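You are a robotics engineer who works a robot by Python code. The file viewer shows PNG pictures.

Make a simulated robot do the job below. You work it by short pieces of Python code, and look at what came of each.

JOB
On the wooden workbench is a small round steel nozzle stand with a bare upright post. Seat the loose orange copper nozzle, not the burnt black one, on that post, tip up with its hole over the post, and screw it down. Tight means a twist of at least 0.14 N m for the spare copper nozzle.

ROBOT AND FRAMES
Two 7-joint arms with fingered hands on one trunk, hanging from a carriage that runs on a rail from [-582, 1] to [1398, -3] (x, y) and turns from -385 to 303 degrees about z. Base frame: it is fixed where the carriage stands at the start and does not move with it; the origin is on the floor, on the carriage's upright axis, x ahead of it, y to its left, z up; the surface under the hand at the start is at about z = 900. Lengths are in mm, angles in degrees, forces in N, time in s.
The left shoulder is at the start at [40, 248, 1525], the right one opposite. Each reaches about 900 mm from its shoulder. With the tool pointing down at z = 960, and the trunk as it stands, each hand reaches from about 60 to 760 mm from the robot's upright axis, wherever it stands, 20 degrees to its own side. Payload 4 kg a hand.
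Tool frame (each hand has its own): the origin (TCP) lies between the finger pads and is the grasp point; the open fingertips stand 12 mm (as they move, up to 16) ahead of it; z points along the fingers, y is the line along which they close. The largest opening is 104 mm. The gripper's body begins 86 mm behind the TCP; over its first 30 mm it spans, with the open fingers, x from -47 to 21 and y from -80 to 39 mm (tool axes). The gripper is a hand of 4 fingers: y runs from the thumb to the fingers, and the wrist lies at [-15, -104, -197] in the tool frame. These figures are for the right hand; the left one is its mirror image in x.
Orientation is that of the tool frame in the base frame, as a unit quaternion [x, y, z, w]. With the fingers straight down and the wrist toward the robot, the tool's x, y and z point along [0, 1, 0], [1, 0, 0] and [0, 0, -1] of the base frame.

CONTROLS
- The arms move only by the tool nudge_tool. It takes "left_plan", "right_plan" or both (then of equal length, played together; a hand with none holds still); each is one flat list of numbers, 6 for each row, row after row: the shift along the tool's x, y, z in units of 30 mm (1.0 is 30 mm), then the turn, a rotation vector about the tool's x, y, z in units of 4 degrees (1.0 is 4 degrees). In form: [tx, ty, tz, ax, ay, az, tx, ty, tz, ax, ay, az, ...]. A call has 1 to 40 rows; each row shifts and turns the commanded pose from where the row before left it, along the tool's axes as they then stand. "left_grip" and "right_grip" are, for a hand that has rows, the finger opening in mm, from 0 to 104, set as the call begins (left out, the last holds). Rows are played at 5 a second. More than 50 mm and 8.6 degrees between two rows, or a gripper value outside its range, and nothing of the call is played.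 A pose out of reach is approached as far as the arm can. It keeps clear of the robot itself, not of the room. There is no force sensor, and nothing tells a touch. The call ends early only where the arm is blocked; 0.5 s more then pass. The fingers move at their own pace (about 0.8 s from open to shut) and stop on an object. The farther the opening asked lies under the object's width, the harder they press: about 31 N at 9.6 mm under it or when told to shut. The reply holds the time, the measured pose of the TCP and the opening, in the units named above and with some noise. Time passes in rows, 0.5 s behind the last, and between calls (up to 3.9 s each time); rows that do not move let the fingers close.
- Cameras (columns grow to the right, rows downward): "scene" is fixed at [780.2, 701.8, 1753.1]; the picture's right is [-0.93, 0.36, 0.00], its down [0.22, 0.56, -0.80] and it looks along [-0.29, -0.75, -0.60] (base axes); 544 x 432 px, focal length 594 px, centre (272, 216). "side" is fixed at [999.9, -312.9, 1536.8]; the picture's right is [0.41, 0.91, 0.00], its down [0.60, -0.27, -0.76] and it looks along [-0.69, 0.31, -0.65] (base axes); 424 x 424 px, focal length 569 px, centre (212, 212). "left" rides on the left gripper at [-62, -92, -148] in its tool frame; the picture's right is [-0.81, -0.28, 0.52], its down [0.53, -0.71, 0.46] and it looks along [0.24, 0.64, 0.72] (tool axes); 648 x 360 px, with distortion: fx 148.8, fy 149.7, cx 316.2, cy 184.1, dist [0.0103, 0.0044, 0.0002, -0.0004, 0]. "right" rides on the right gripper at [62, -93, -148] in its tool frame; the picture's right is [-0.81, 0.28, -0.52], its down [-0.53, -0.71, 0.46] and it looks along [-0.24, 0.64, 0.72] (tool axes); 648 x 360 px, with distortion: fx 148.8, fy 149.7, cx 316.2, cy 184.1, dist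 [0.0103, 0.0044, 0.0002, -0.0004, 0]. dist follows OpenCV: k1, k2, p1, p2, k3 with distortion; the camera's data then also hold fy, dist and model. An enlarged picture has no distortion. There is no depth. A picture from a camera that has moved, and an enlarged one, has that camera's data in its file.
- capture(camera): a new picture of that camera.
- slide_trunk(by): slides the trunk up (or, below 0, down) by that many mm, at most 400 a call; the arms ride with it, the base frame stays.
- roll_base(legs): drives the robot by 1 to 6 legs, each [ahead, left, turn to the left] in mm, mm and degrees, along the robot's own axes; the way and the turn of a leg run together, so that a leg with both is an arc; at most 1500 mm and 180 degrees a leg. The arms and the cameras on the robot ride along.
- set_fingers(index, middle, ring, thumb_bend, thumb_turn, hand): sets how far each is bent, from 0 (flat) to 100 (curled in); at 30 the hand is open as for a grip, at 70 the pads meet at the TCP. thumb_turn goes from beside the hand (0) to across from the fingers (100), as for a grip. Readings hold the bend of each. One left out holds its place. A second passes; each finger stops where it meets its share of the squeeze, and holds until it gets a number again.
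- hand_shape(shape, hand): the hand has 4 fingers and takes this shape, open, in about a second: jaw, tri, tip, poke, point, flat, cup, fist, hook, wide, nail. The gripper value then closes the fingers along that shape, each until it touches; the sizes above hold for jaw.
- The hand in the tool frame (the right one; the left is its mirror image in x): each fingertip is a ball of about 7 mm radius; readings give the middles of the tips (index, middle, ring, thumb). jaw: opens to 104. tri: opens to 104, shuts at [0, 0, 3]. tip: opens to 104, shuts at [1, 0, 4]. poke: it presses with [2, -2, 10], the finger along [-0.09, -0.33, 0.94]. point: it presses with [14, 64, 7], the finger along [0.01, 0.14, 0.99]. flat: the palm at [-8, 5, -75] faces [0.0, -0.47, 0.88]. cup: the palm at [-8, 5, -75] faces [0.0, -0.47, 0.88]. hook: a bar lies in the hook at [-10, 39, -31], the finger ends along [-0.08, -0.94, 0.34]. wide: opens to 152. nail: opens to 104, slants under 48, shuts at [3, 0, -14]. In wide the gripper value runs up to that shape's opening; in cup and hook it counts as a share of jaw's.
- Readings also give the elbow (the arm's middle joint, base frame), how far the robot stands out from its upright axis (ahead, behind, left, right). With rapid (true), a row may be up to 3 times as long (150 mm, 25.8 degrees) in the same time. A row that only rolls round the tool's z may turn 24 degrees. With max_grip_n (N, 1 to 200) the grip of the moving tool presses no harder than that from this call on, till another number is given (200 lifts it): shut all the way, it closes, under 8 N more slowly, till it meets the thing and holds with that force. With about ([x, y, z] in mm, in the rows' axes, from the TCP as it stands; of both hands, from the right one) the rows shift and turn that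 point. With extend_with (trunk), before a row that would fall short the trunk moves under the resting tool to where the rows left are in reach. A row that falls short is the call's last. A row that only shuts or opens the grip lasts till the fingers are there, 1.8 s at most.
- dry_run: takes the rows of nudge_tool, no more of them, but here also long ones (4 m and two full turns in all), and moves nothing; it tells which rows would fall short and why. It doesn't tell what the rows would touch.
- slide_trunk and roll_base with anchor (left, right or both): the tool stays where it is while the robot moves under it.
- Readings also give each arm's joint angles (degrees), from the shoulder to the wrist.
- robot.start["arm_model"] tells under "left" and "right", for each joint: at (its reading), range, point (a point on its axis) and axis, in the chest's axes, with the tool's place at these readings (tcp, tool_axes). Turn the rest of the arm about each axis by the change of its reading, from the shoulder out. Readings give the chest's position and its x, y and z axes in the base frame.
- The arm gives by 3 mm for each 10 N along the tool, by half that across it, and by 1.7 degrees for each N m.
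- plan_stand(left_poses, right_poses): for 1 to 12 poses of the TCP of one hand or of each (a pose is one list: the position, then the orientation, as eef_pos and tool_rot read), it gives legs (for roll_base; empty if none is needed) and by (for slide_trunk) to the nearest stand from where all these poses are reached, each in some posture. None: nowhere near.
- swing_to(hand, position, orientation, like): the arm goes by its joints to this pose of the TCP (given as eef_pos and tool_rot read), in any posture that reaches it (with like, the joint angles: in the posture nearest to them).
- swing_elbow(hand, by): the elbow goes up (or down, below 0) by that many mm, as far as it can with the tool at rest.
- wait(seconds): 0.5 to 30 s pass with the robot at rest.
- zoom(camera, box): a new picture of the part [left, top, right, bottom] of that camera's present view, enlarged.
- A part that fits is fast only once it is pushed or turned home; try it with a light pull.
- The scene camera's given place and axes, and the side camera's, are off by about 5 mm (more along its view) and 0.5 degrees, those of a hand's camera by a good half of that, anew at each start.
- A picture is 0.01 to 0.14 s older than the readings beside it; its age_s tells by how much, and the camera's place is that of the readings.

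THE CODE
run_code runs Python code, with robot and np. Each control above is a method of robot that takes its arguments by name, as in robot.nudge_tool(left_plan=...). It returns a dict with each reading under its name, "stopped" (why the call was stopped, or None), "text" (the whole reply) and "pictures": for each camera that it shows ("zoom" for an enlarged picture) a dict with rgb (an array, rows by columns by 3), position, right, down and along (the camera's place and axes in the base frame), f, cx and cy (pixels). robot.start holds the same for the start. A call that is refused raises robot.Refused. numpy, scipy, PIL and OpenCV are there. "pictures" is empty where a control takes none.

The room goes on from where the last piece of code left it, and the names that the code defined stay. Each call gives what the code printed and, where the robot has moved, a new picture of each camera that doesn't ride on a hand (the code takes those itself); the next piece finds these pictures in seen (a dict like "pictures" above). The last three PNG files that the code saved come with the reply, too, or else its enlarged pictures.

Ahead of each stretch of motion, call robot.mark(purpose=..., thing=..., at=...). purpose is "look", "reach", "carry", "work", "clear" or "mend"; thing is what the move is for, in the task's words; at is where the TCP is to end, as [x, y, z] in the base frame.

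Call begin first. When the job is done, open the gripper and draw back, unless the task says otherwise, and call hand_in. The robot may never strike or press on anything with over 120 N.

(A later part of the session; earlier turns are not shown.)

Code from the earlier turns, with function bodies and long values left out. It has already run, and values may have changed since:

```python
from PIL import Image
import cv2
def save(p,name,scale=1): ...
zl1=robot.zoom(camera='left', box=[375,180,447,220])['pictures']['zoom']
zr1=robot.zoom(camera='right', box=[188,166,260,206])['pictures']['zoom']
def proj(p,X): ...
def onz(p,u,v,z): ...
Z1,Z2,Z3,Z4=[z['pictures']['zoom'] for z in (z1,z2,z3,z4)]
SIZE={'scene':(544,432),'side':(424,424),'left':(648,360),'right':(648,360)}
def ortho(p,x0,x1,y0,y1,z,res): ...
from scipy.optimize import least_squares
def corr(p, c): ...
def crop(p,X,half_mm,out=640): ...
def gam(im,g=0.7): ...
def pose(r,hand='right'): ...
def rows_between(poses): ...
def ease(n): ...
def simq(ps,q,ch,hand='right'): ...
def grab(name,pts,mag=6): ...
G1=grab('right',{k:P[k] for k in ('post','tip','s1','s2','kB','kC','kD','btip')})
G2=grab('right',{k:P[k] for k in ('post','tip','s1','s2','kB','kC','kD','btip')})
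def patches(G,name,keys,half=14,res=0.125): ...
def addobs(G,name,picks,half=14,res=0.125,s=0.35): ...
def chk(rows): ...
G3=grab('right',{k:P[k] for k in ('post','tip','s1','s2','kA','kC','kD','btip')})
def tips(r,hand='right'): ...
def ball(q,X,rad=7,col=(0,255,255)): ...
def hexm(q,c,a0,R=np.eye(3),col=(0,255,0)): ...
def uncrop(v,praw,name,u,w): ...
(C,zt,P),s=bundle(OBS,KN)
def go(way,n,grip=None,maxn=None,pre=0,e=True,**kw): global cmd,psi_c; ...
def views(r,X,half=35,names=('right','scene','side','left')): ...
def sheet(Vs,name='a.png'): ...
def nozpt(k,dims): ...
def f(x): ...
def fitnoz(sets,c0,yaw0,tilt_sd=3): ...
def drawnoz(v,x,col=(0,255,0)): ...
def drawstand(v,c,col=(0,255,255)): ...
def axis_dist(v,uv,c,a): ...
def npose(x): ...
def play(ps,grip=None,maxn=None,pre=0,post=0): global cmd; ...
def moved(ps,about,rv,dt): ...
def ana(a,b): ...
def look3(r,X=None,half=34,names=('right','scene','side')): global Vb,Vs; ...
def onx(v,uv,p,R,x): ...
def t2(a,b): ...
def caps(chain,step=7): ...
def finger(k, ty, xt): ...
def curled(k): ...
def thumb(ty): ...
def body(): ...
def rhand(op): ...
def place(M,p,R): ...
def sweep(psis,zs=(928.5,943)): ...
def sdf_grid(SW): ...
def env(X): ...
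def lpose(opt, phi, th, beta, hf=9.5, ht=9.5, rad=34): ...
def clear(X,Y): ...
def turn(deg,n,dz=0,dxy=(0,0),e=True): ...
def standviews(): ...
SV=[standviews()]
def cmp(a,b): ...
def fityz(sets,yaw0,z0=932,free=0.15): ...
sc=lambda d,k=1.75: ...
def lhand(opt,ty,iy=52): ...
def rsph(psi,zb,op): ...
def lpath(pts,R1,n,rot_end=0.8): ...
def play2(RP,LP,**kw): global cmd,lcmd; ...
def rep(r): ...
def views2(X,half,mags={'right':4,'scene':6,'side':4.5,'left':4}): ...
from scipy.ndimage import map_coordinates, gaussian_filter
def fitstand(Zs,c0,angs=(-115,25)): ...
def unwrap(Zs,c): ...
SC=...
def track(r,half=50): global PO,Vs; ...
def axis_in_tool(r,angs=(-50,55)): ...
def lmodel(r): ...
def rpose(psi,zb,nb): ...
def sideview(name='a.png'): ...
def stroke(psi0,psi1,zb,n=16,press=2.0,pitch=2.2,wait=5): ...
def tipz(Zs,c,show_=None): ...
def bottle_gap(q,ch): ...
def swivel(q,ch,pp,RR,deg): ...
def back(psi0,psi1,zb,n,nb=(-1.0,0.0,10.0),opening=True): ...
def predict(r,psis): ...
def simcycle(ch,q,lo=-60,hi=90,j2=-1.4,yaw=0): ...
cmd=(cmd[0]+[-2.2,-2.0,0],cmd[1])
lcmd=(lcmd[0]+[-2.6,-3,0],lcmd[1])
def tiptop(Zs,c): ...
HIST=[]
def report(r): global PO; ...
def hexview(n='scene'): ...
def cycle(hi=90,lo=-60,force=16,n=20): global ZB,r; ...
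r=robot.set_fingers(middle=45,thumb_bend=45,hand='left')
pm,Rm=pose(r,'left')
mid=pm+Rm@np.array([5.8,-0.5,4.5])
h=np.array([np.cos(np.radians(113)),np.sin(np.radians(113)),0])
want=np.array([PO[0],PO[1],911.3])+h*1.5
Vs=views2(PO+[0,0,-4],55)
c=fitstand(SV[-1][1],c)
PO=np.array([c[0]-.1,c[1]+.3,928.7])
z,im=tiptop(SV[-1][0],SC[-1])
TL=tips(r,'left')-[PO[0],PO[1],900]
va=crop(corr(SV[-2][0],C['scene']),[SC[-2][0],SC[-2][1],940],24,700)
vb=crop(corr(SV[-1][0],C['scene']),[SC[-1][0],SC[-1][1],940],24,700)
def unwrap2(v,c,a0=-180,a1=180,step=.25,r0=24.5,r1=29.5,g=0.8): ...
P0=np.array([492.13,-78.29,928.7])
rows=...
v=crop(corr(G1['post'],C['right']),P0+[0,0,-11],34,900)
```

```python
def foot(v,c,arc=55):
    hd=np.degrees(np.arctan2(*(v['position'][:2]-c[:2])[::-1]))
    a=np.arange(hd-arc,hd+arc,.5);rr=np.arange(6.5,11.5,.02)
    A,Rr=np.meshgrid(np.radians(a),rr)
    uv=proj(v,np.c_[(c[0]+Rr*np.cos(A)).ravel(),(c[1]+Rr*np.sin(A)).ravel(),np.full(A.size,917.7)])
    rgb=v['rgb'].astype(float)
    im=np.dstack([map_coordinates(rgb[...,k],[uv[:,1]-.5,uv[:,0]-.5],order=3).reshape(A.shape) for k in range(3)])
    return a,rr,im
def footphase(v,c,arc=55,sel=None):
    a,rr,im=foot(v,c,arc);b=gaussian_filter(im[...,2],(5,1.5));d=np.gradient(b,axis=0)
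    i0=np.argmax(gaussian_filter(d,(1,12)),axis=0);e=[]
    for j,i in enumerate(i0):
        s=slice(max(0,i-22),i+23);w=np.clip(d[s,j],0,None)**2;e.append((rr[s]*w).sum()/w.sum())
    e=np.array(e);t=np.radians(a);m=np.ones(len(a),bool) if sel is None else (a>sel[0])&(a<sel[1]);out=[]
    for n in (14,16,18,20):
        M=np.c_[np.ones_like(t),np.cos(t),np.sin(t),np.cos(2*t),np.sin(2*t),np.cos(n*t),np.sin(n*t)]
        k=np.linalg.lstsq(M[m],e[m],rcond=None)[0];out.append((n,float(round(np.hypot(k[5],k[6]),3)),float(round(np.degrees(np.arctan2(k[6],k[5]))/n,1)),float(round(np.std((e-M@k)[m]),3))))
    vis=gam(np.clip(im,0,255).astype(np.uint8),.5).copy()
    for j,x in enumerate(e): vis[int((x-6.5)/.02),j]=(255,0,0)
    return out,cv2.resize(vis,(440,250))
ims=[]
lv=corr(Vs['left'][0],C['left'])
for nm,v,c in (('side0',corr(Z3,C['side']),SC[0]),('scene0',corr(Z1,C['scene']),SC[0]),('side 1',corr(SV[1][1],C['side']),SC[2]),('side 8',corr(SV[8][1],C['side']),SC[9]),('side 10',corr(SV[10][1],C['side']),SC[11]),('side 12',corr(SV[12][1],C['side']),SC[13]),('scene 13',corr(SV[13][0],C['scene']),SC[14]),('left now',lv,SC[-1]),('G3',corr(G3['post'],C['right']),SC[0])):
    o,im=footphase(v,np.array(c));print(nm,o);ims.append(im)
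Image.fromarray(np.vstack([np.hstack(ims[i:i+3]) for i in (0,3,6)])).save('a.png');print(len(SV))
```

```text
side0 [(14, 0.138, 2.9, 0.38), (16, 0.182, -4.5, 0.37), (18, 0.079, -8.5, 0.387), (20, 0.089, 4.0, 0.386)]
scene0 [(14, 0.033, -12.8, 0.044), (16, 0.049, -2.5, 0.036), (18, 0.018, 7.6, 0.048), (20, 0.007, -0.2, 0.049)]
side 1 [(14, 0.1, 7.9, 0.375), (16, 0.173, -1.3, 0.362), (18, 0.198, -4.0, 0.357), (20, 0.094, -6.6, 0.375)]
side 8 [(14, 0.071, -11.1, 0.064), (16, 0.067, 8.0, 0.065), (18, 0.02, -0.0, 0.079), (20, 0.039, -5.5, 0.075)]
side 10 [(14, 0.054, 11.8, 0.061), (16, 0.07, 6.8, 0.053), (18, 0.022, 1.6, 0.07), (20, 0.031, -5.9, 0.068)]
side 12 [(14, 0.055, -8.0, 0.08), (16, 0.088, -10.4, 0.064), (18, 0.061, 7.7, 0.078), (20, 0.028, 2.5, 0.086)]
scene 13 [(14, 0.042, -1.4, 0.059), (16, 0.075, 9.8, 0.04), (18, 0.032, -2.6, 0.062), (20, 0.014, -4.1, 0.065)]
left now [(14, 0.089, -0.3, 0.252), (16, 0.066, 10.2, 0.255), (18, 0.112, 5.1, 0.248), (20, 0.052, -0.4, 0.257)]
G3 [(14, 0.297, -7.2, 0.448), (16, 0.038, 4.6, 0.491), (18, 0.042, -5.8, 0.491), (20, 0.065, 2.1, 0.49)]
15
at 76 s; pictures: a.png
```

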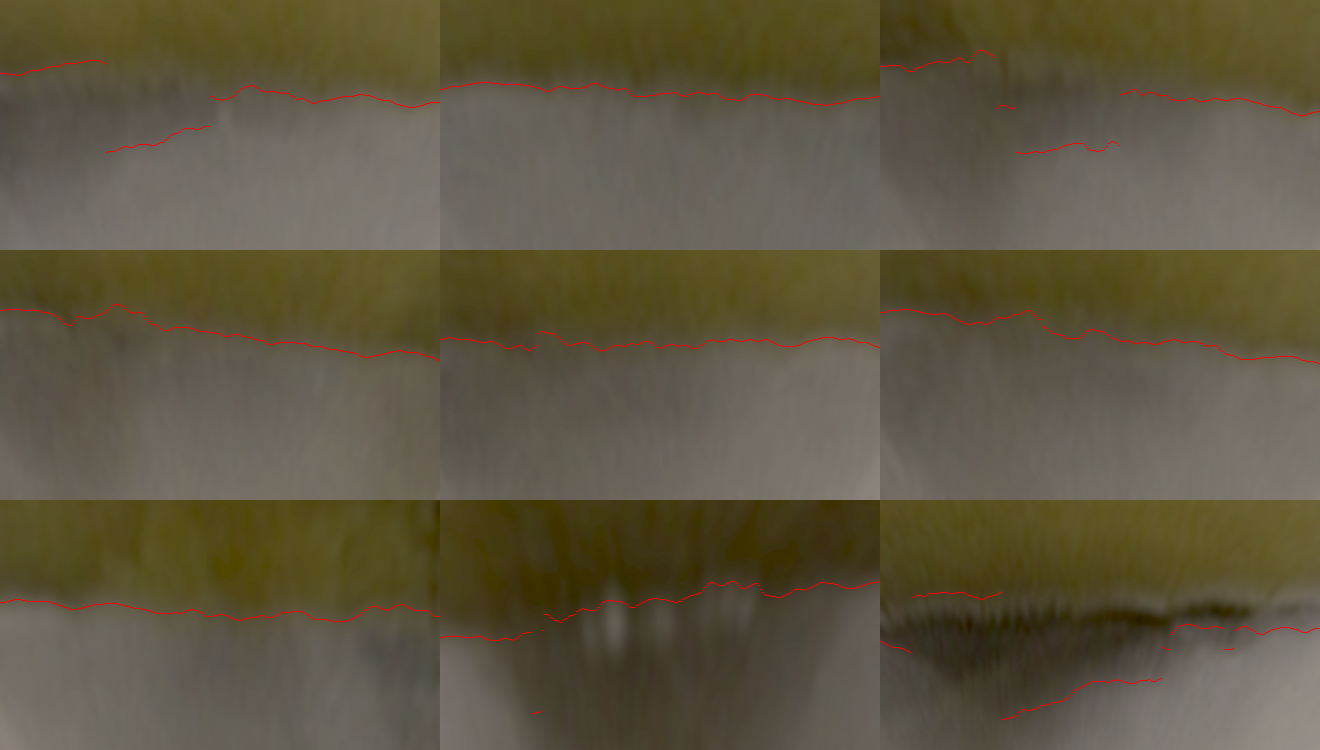

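```python
def multi(name,X,n=8,half=16,out=800):
    b=corr(robot.capture(camera=name)['pictures'][name],C[name]);u,v=proj(b,X)[0];W,H=SIZE[name];acc=0;rng=np.random.default_rng(1)
    for i in range(n):
        m=rng.uniform(6,7.5);w,h=W/m,H/m;l=u-w/2+rng.uniform(-4,4);t=v-h/2+rng.uniform(-3,3)
        z=robot.zoom(camera=name,box=[float(l),float(t),float(l+w),float(t+h)])['pictures']['zoom']
        q=crop(corr(z,C[name]),X,half,out);acc=acc+q['rgb'].astype(float)
    q['rgb']=acc/n;return q
ml=multi('left',PO+[0,0,-8]);ms=multi('scene',PO+[0,0,-8])
Image.fromarray(gam(np.hstack([ml['rgb'],ms['rgb']]),.55)).save('a.png')
im=gam(ortho(corr(G2['post'],C['right']),P0[0]-12,P0[0]+12,P0[1]-12,P0[1]+12,928.7,.04));Image.fromarray(im).save('b.png')
```

```text
at 76 s; pictures: a.png, b.png
```

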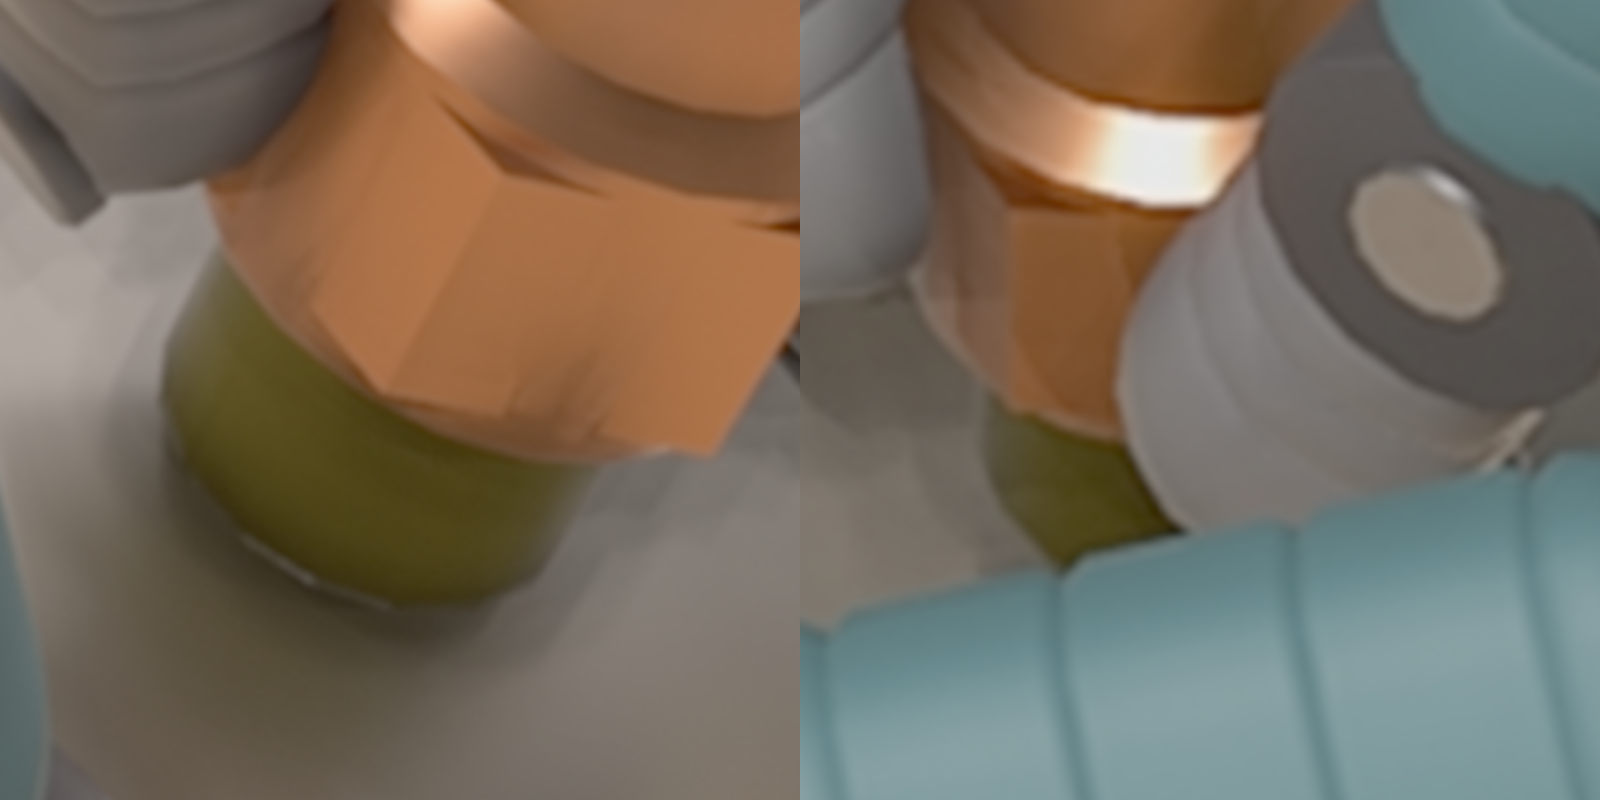

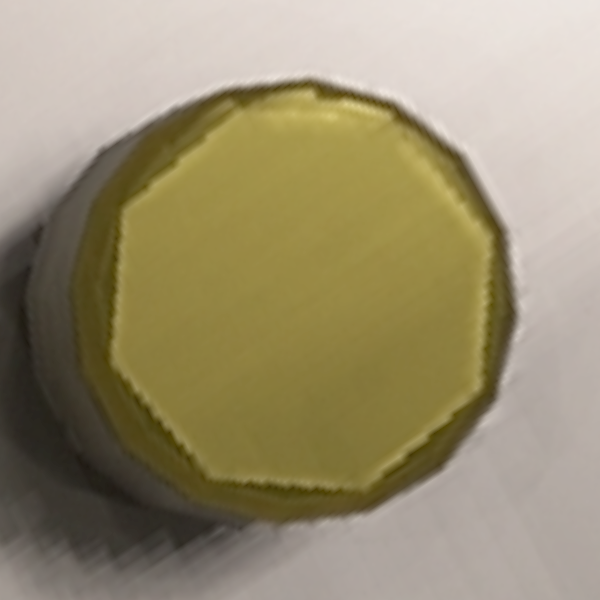

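```python
ml8=dict(ml);ml8['rgb']=ml['rgb'].astype(np.float32)
im=ortho(ml8,PO[0]-14,PO[0]+8,PO[1]-9,PO[1]+13,917.7,.025)
im2=np.clip((im/70.)**0.8*200,0,255).astype(np.uint8);Image.fromarray(im2).save('a.png')
pts=np.array([onz(ml,u,v,917.7)[:2] for u,v in ((162,400),(183,472),(238,535),(316,583),(398,608),(478,603),(540,572))])
cc=least_squares(lambda c:np.linalg.norm(pts-c,axis=1)-9.0,PO[:2]).x;print(cc,PO)
an=np.degrees(np.arctan2(*(pts-cc).T[::-1]))%360;print(an,(an+11.25)%22.5-11.25)
```

```text
[488.6  -86.31] [488.05 -86.75 928.7 ]
[ 95.35 120.29 142.24 164.52 186.47 211.06 236.85] [  5.35   7.79   7.24   7.02   6.47   8.56 -10.65]
at 76 s; pictures: a.png
```

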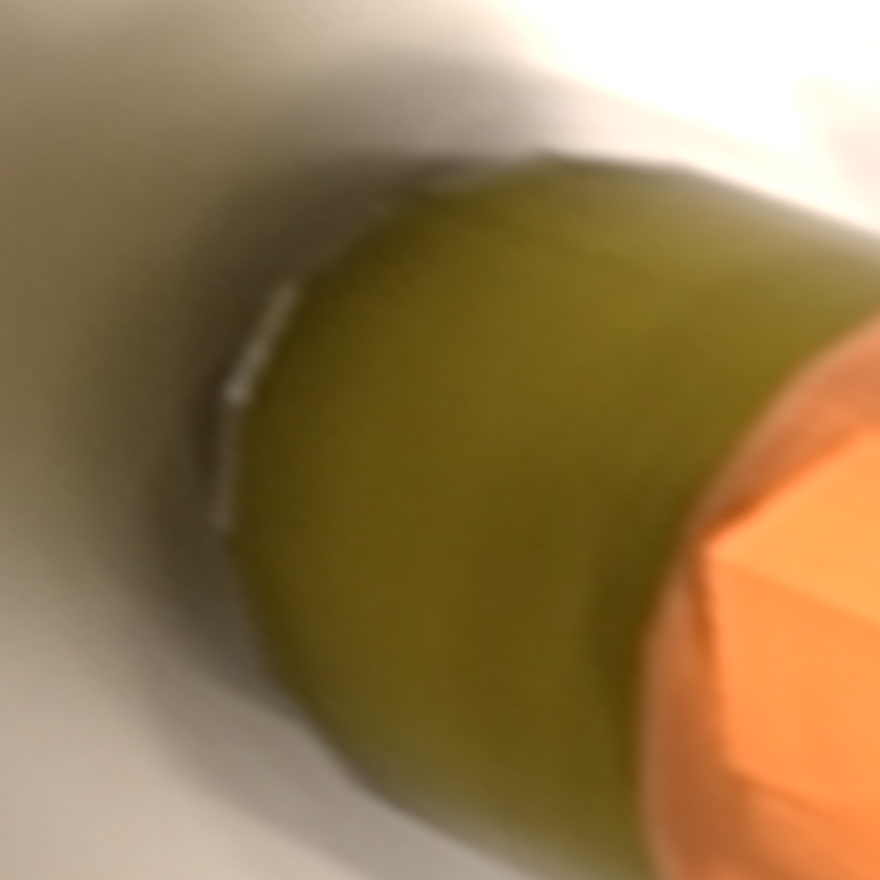

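```python
robot.mark(purpose='work',thing='orange copper nozzle (light pull)',at=[490,-87,945])
r=play2([(cmd[0]+np.array([0.5,1.0,6.0])*t,cmd[1]) for t in (0.25,0.6,0.9,1)],None)
Vs=views2(PO+[0,0,-2],50)
for n,(z,v) in Vs.items():
    if n in('side','scene'): drawstand(v,PO+[0.5,1,0])
sheet(Vs,'c.png')
```

```text
t 77.5 stopped None
  right [487.9 -88.1 944.4] meas-cmd [-2.28  0.06 -0.49] rot err [ 0.29  0.05 -0.31] w 14.4 [70.0, 64.0, 100.0, 63.0, 100.0] [[9.0, 8.1, 3.4], [-9.1, 14.6, 4.5], [-24.4, -4.2, -65.6], [-0.7, -17.0, 2.2]]
  left [487.7 -81.2 919.4] meas-cmd [-0.06  1.69  0.14] rot err [ 0.07 -0.15 -0.45] w 123.3 [0.0, 45.0, 100.0, 41.0, 98.0] [[-12.3, 94.6, -23.2], [10.7, 40.4, 3.9], [25.2, -9.2, -62.9], [0.3, -40.8, 3.0]]
  psi -60.3 [43.5, -1.9, -46.9, 59.8, -9.7, -98.7, 96.5] [141.1, -217.2, 1145.4] [-137.4, 0.9, 1363.8]
at 78 s; pictures: scene, side, c.png
```

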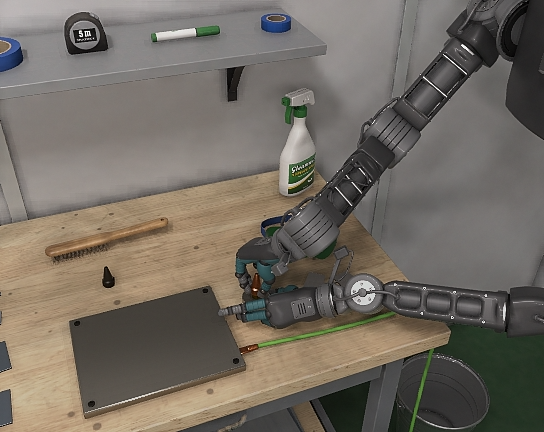

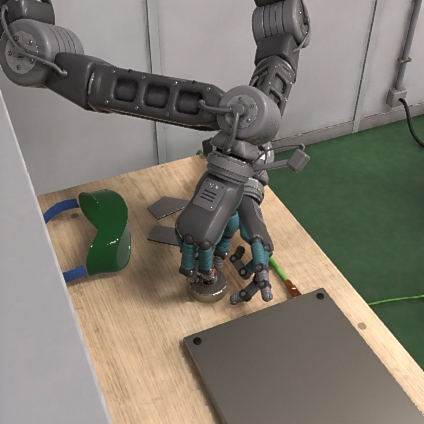

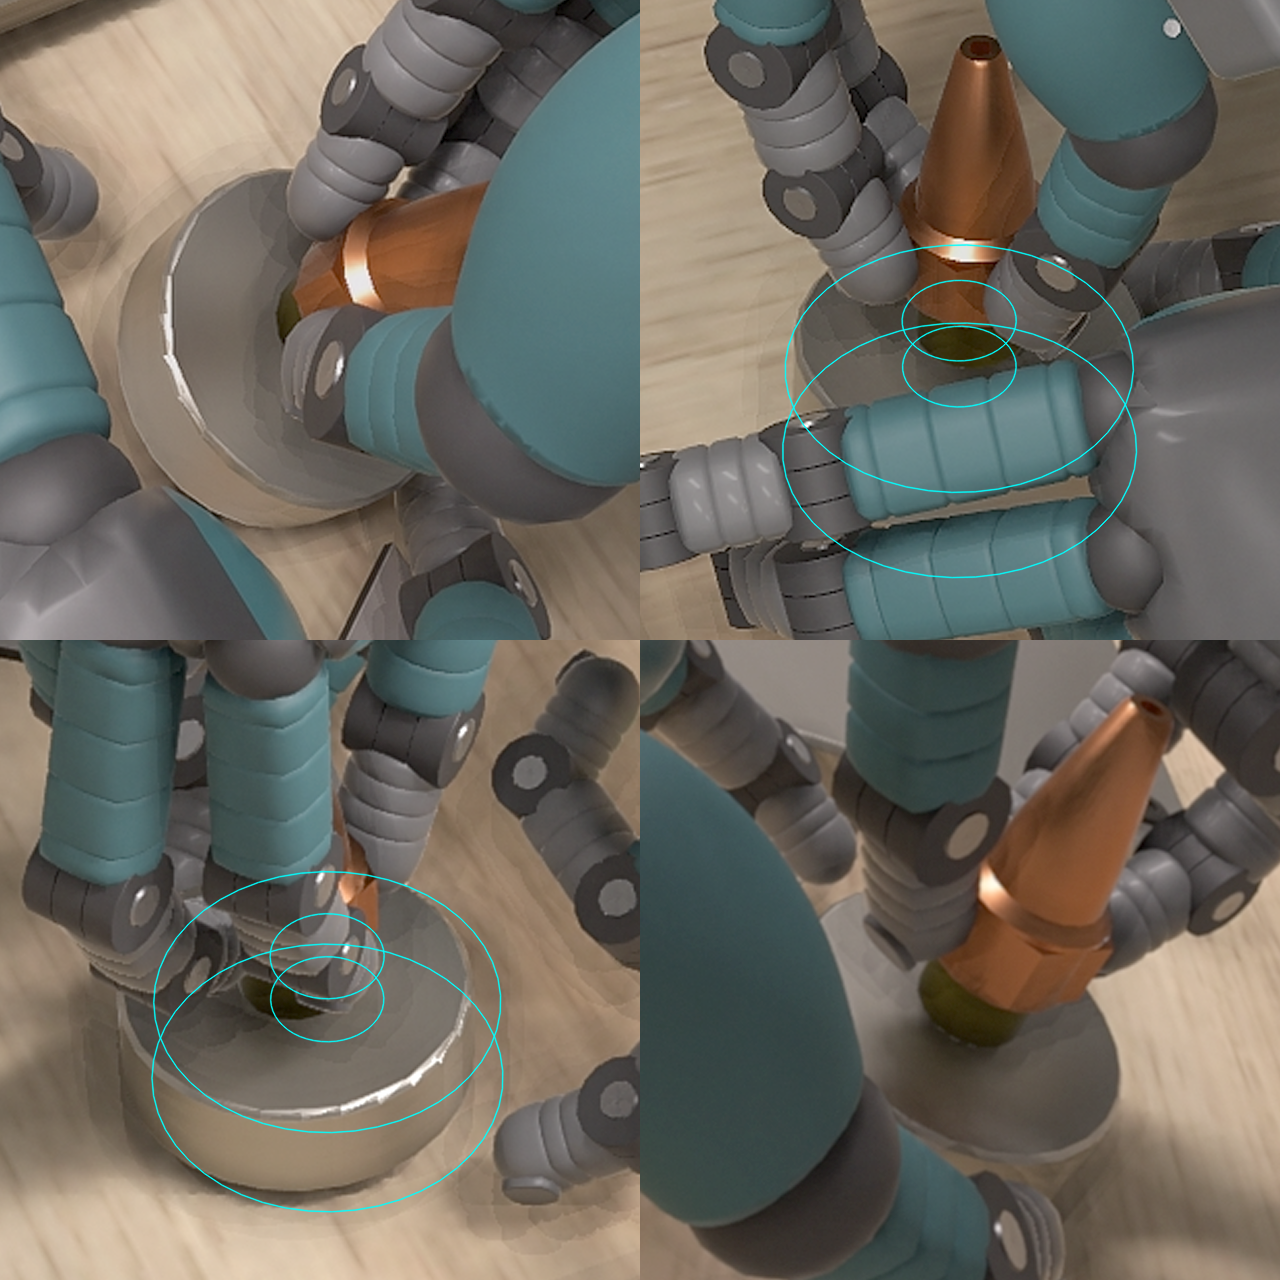

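```python
nb=np.array([-3.8,0.8,9.0]);ax=cmd[0]+cmd[1]@nb
sh=np.array([4.2,8.2,0])
n=11;l=np.linspace(0,1,n+1)[1:];ts=0.7*l+0.3*l*l*(3-2*l)
RP=[moved(cmd,ax,[0,0,78*t],sh*min(1,t*1.6)) for t in ts]
RP+=[(RP[-1][0]+[0,0,-d],RP[-1][1]) for d in (2,4,5.4)]
print(chk(rows_between([cmd]+RP)),predict(r,range(-60,20,13)))
robot.mark(purpose='mend',thing='nozzle stand (turn it back and set it in the left pinch)',at=[float(x) for x in RP[-1][0].round(1)])
r=play2(RP,None)
PO=np.array([490.5,-82.3,928.7]);report(r)
c=fitstand(SV[-1][1],SC[-1]);SC[-1]=c;PO=np.array([c[0]-.1,c[1]+.3,928.7]);print(c)
Vs=views2(PO+[0,0,-2],50)
for n,(z,v) in Vs.items():
    if n in('side','scene'): drawstand(v,PO)
sheet(Vs,'c.png')
Image.fromarray(np.vstack([unwrap(z,c) for z,c in zip([Z3]+[s_[1] for s_ in SV[-2:]],[SC[0]]+SC[-2:])])).save('b.png')
ml=multi('left',PO+[0,0,-8],6);Image.fromarray(gam(ml['rgb'],.55)).save('a.png')
```

```text
[(-60, -213, 248, 214), (-47, -243, 224, 216), (-34, -272, 202, 212), (-21, -299, 182, 205), (-8, -324, 165, 195), (5, -345, 150, 185), (18, -362, 135, 174)]
(np.float64(2.0), np.float64(8.145755071374898)) 135
t 80.8 stopped None
  right [490.5 -78.2 941.2] meas-cmd [1.01 1.46 1.71] rot err [ 0.24 -0.   -0.18] w 13.9 [70.0, 65.0, 100.0, 63.0, 100.0] [[8.7, 9.4, 2.8], [-10.1, 14.7, 2.9], [-24.4, -4.2, -65.6], [1.2, -14.7, 1.6]]
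  left [488.  -81.3 919.4] meas-cmd [0.24 1.59 0.14] rot err [ 0.01 -0.22 -0.42] w 123.0 [0.0, 45.0, 100.0, 58.0, 98.0] [[-12.3, 94.6, -23.2], [10.7, 40.4, 3.9], [25.2, -9.2, -62.9], [0.4, -40.0, 2.0]]
  psi 17.8 [41.3, 23.8, -55.6, 82.1, 26.9, -56.2, 31.7] [117.8, -357.3, 1146.2] [-135.4, 0.8, 1364.5]
stand [491.1 -83.2] tip height -1.22 bottle gap 139
left tips r,heading,h [(39.5, 25, 14.0), (41.8, -163, 12.4)]
[491.1 -83.2]
at 81 s; pictures: scene, side, c.png, b.png, a.png
```

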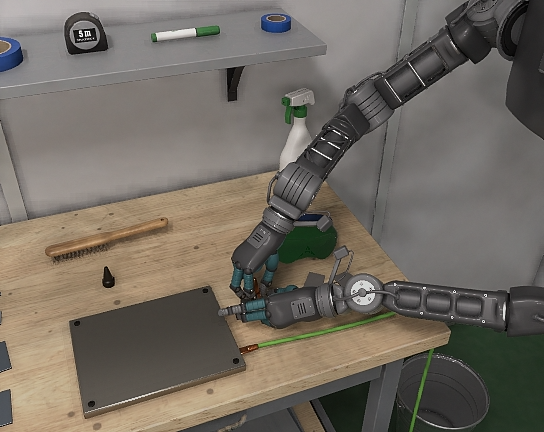

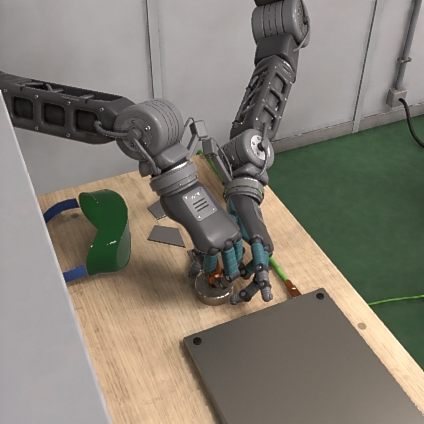

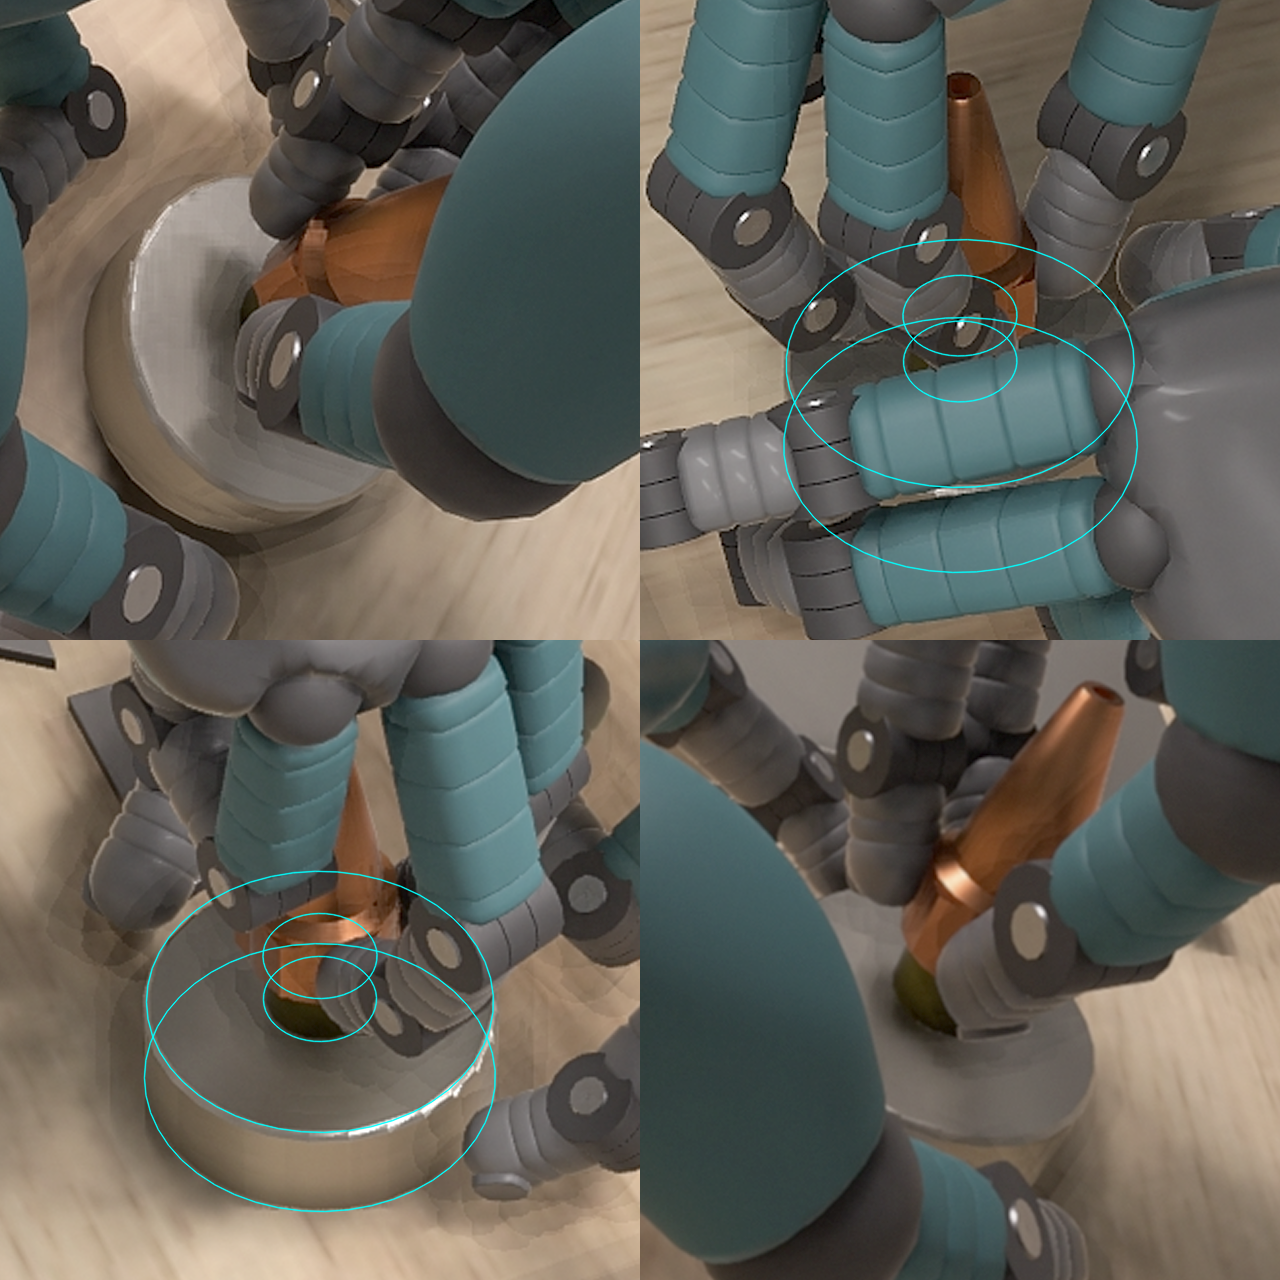

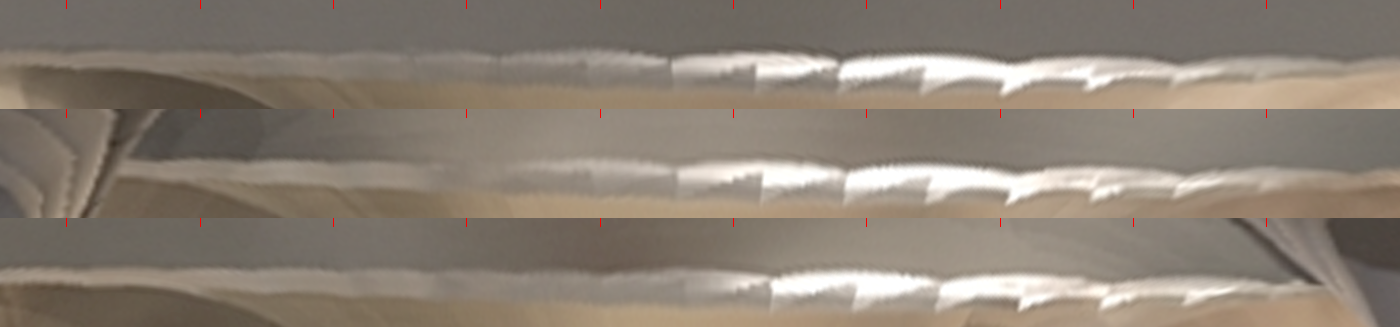

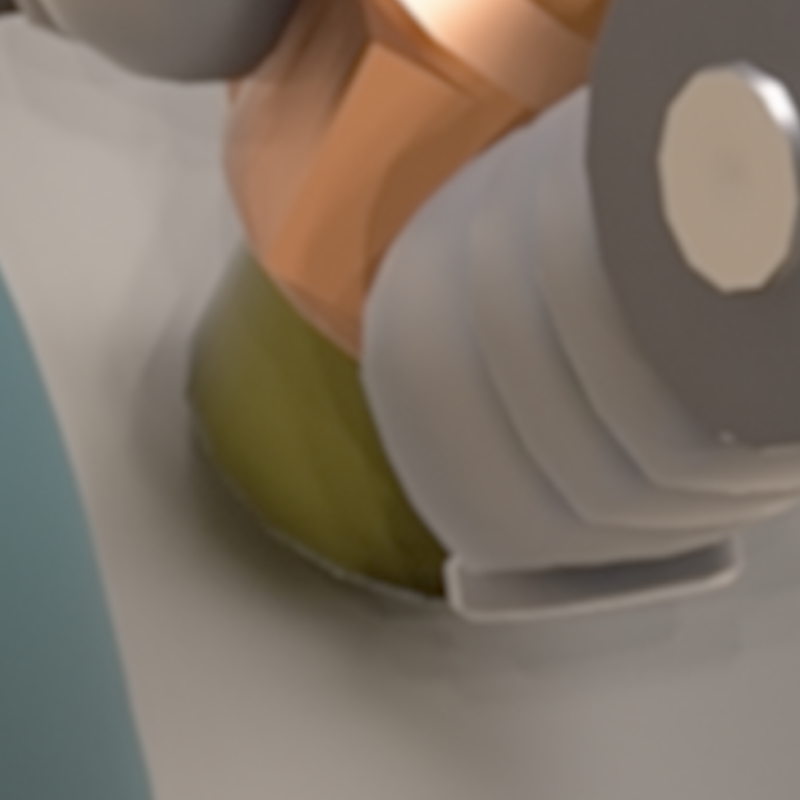

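```python
robot.mark(purpose='work',thing='nozzle stand (hold it still)',at=[488,-81,919])
r=robot.set_fingers(middle=63,thumb_bend=57,hand='left');rep(r)
report(r)
Vs=views2(PO+[0,0,-2],50);sheet(Vs,'c.png')
Image.fromarray(np.vstack([unwrap(z,c) for z,c in zip([Z3]+[s_[1] for s_ in SV[-2:]],[SC[0]]+SC[-2:])])).save('b.png')
```

```text
t 82.1 stopped None
  right [490.8 -78.6 941.1] meas-cmd [1.31 1.06 1.61] rot err [ 0.24 -0.   -0.18] w 13.8 [70.0, 65.0, 100.0, 63.0, 100.0] [[8.4, 8.8, 3.3], [-8.1, 14.4, 3.0], [-24.4, -4.2, -65.6], [1.2, -14.7, 1.6]]
  left [487.4 -80.6 921.2] meas-cmd [-0.36  2.29  1.94] rot err [-0.02 -0.27 -0.48] w 113.9 [0.0, 48.0, 100.0, 67.0, 99.0] [[-12.3, 94.6, -23.2], [11.9, 34.2, 7.4], [25.2, -9.2, -62.9], [0.1, -31.2, 3.9]]
  psi 17.8 [41.3, 23.8, -55.6, 82.1, 26.9, -56.3, 31.6] [117.8, -357.3, 1146.2] [-135.3, 0.9, 1364.5]
stand [491.45 -83.8 ] tip height -1.43 bottle gap 139
left tips r,heading,h [(33.2, 25, 12.1), (33.5, -163, 14.7)]
at 82 s; pictures: scene, side, c.png, b.png
```

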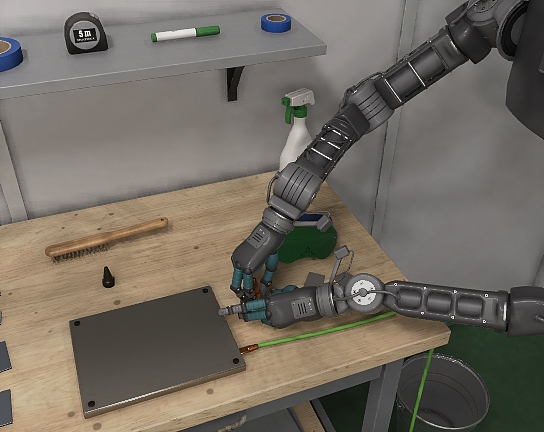

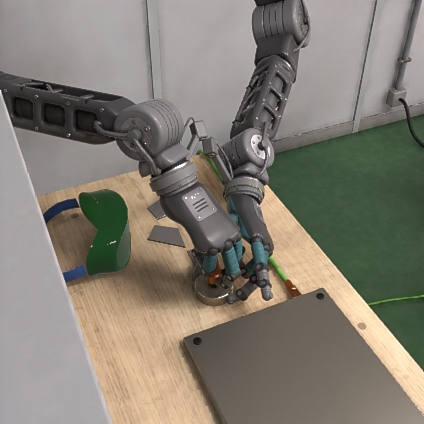

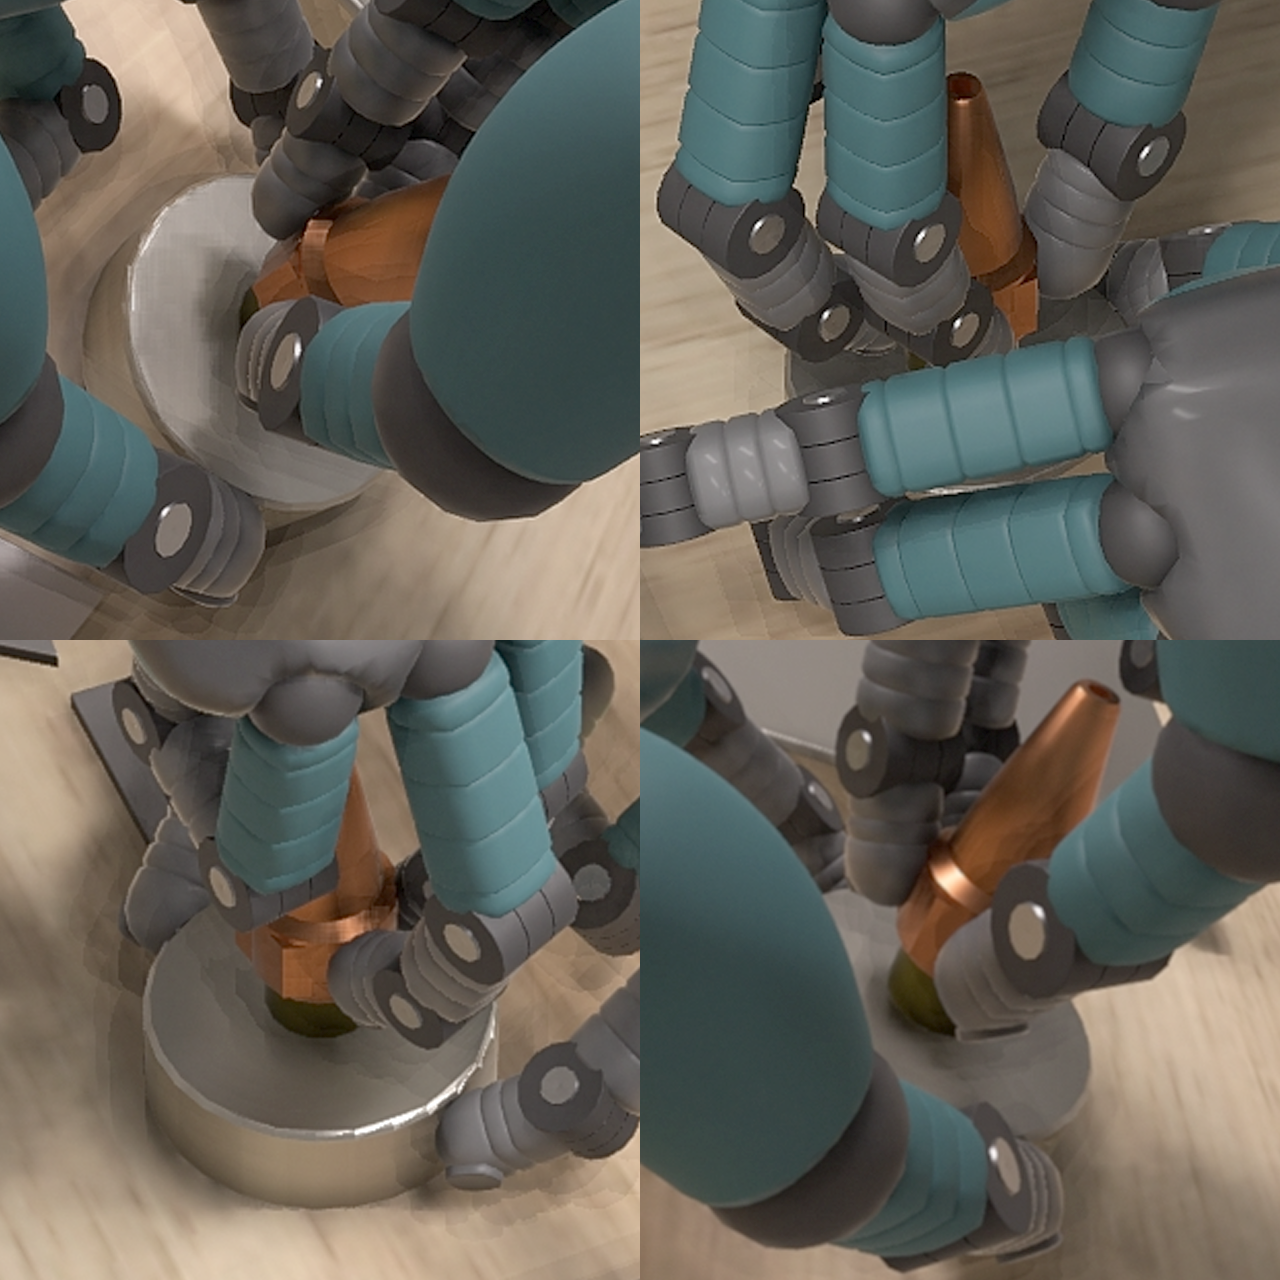

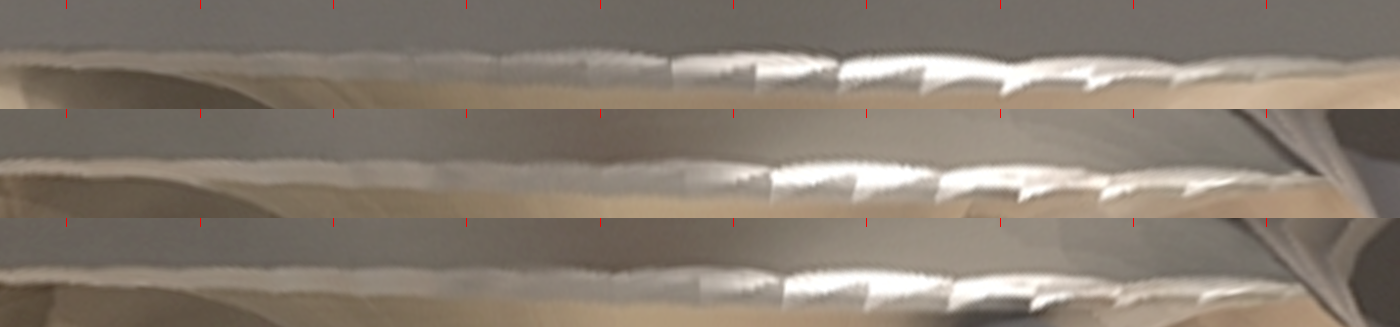

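```python
def anglepic():
    a=multi('side',PO+[0,0,3],4,32,800);b=multi('right',PO+[0,0,3],3,32,800);return a,b
A0=anglepic()
nb=np.array([-3.9,-0.3,10.]);ax=cmd[0]+cmd[1]@nb
RP=[cmd,(cmd[0]+[0,0,-0.8],cmd[1]),(cmd[0]+[0,0,-1.5],cmd[1])]+[moved(cmd,ax,[0,0,-24*t],[0,0,-1.5]) for t in ease(6)[1:]]
robot.mark(purpose='work',thing='orange copper nozzle (tighten)',at=[float(x) for x in RP[-1][0].round(1)])
r=play2(RP,None,right_grip=0,max_grip_n=22)
PO0=PO.copy();report(r)
A1=anglepic()
Image.fromarray(gam(np.hstack([A0[0]['rgb'],A1[0]['rgb']]),.65)).save('a.png')
Image.fromarray(gam(np.hstack([A0[1]['rgb'],A1[1]['rgb']]),.65)).save('c.png')
Image.fromarray(np.vstack([unwrap(z,c) for z,c in zip([Z3]+[s_[1] for s_ in SV[-2:]],[SC[0]]+SC[-2:])])).save('b.png')
```

```text
t 84.3 stopped None
  right [493.6 -77.9 941. ] meas-cmd [2.54 1.55 3.01] rot err [ 0.47 -0.17 -0.4 ] w 13.0 [71.0, 62.0, 100.0, 63.0, 100.0] [[8.6, 5.0, 2.1], [-10.2, 17.1, 4.1], [-24.4, -4.2, -65.6], [-4.6, -13.7, 1.6]]
  left [486.7 -81.7 918.6] meas-cmd [-1.06  1.19 -0.66] rot err [-0.09 -0.15 -0.75] w 112.2 [0.0, 47.0, 100.0, 67.0, 100.0] [[-12.3, 94.6, -23.2], [12.1, 34.0, 7.5], [25.2, -9.2, -62.9], [1.3, -28.7, 4.5]]
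  psi -6.4 [38.6, 16.8, -52.7, 81.1, 8.1, -69.7, 56.2] [113.9, -316.4, 1128.0] [-135.1, 0.7, 1364.5]
stand [494.2 -86.5] tip height -0.82 bottle gap 169
left tips r,heading,h [(30.7, 30, 9.2), (33.8, -168, 11.2)]
at 84 s; pictures: scene, side, a.png, c.png, b.png
```

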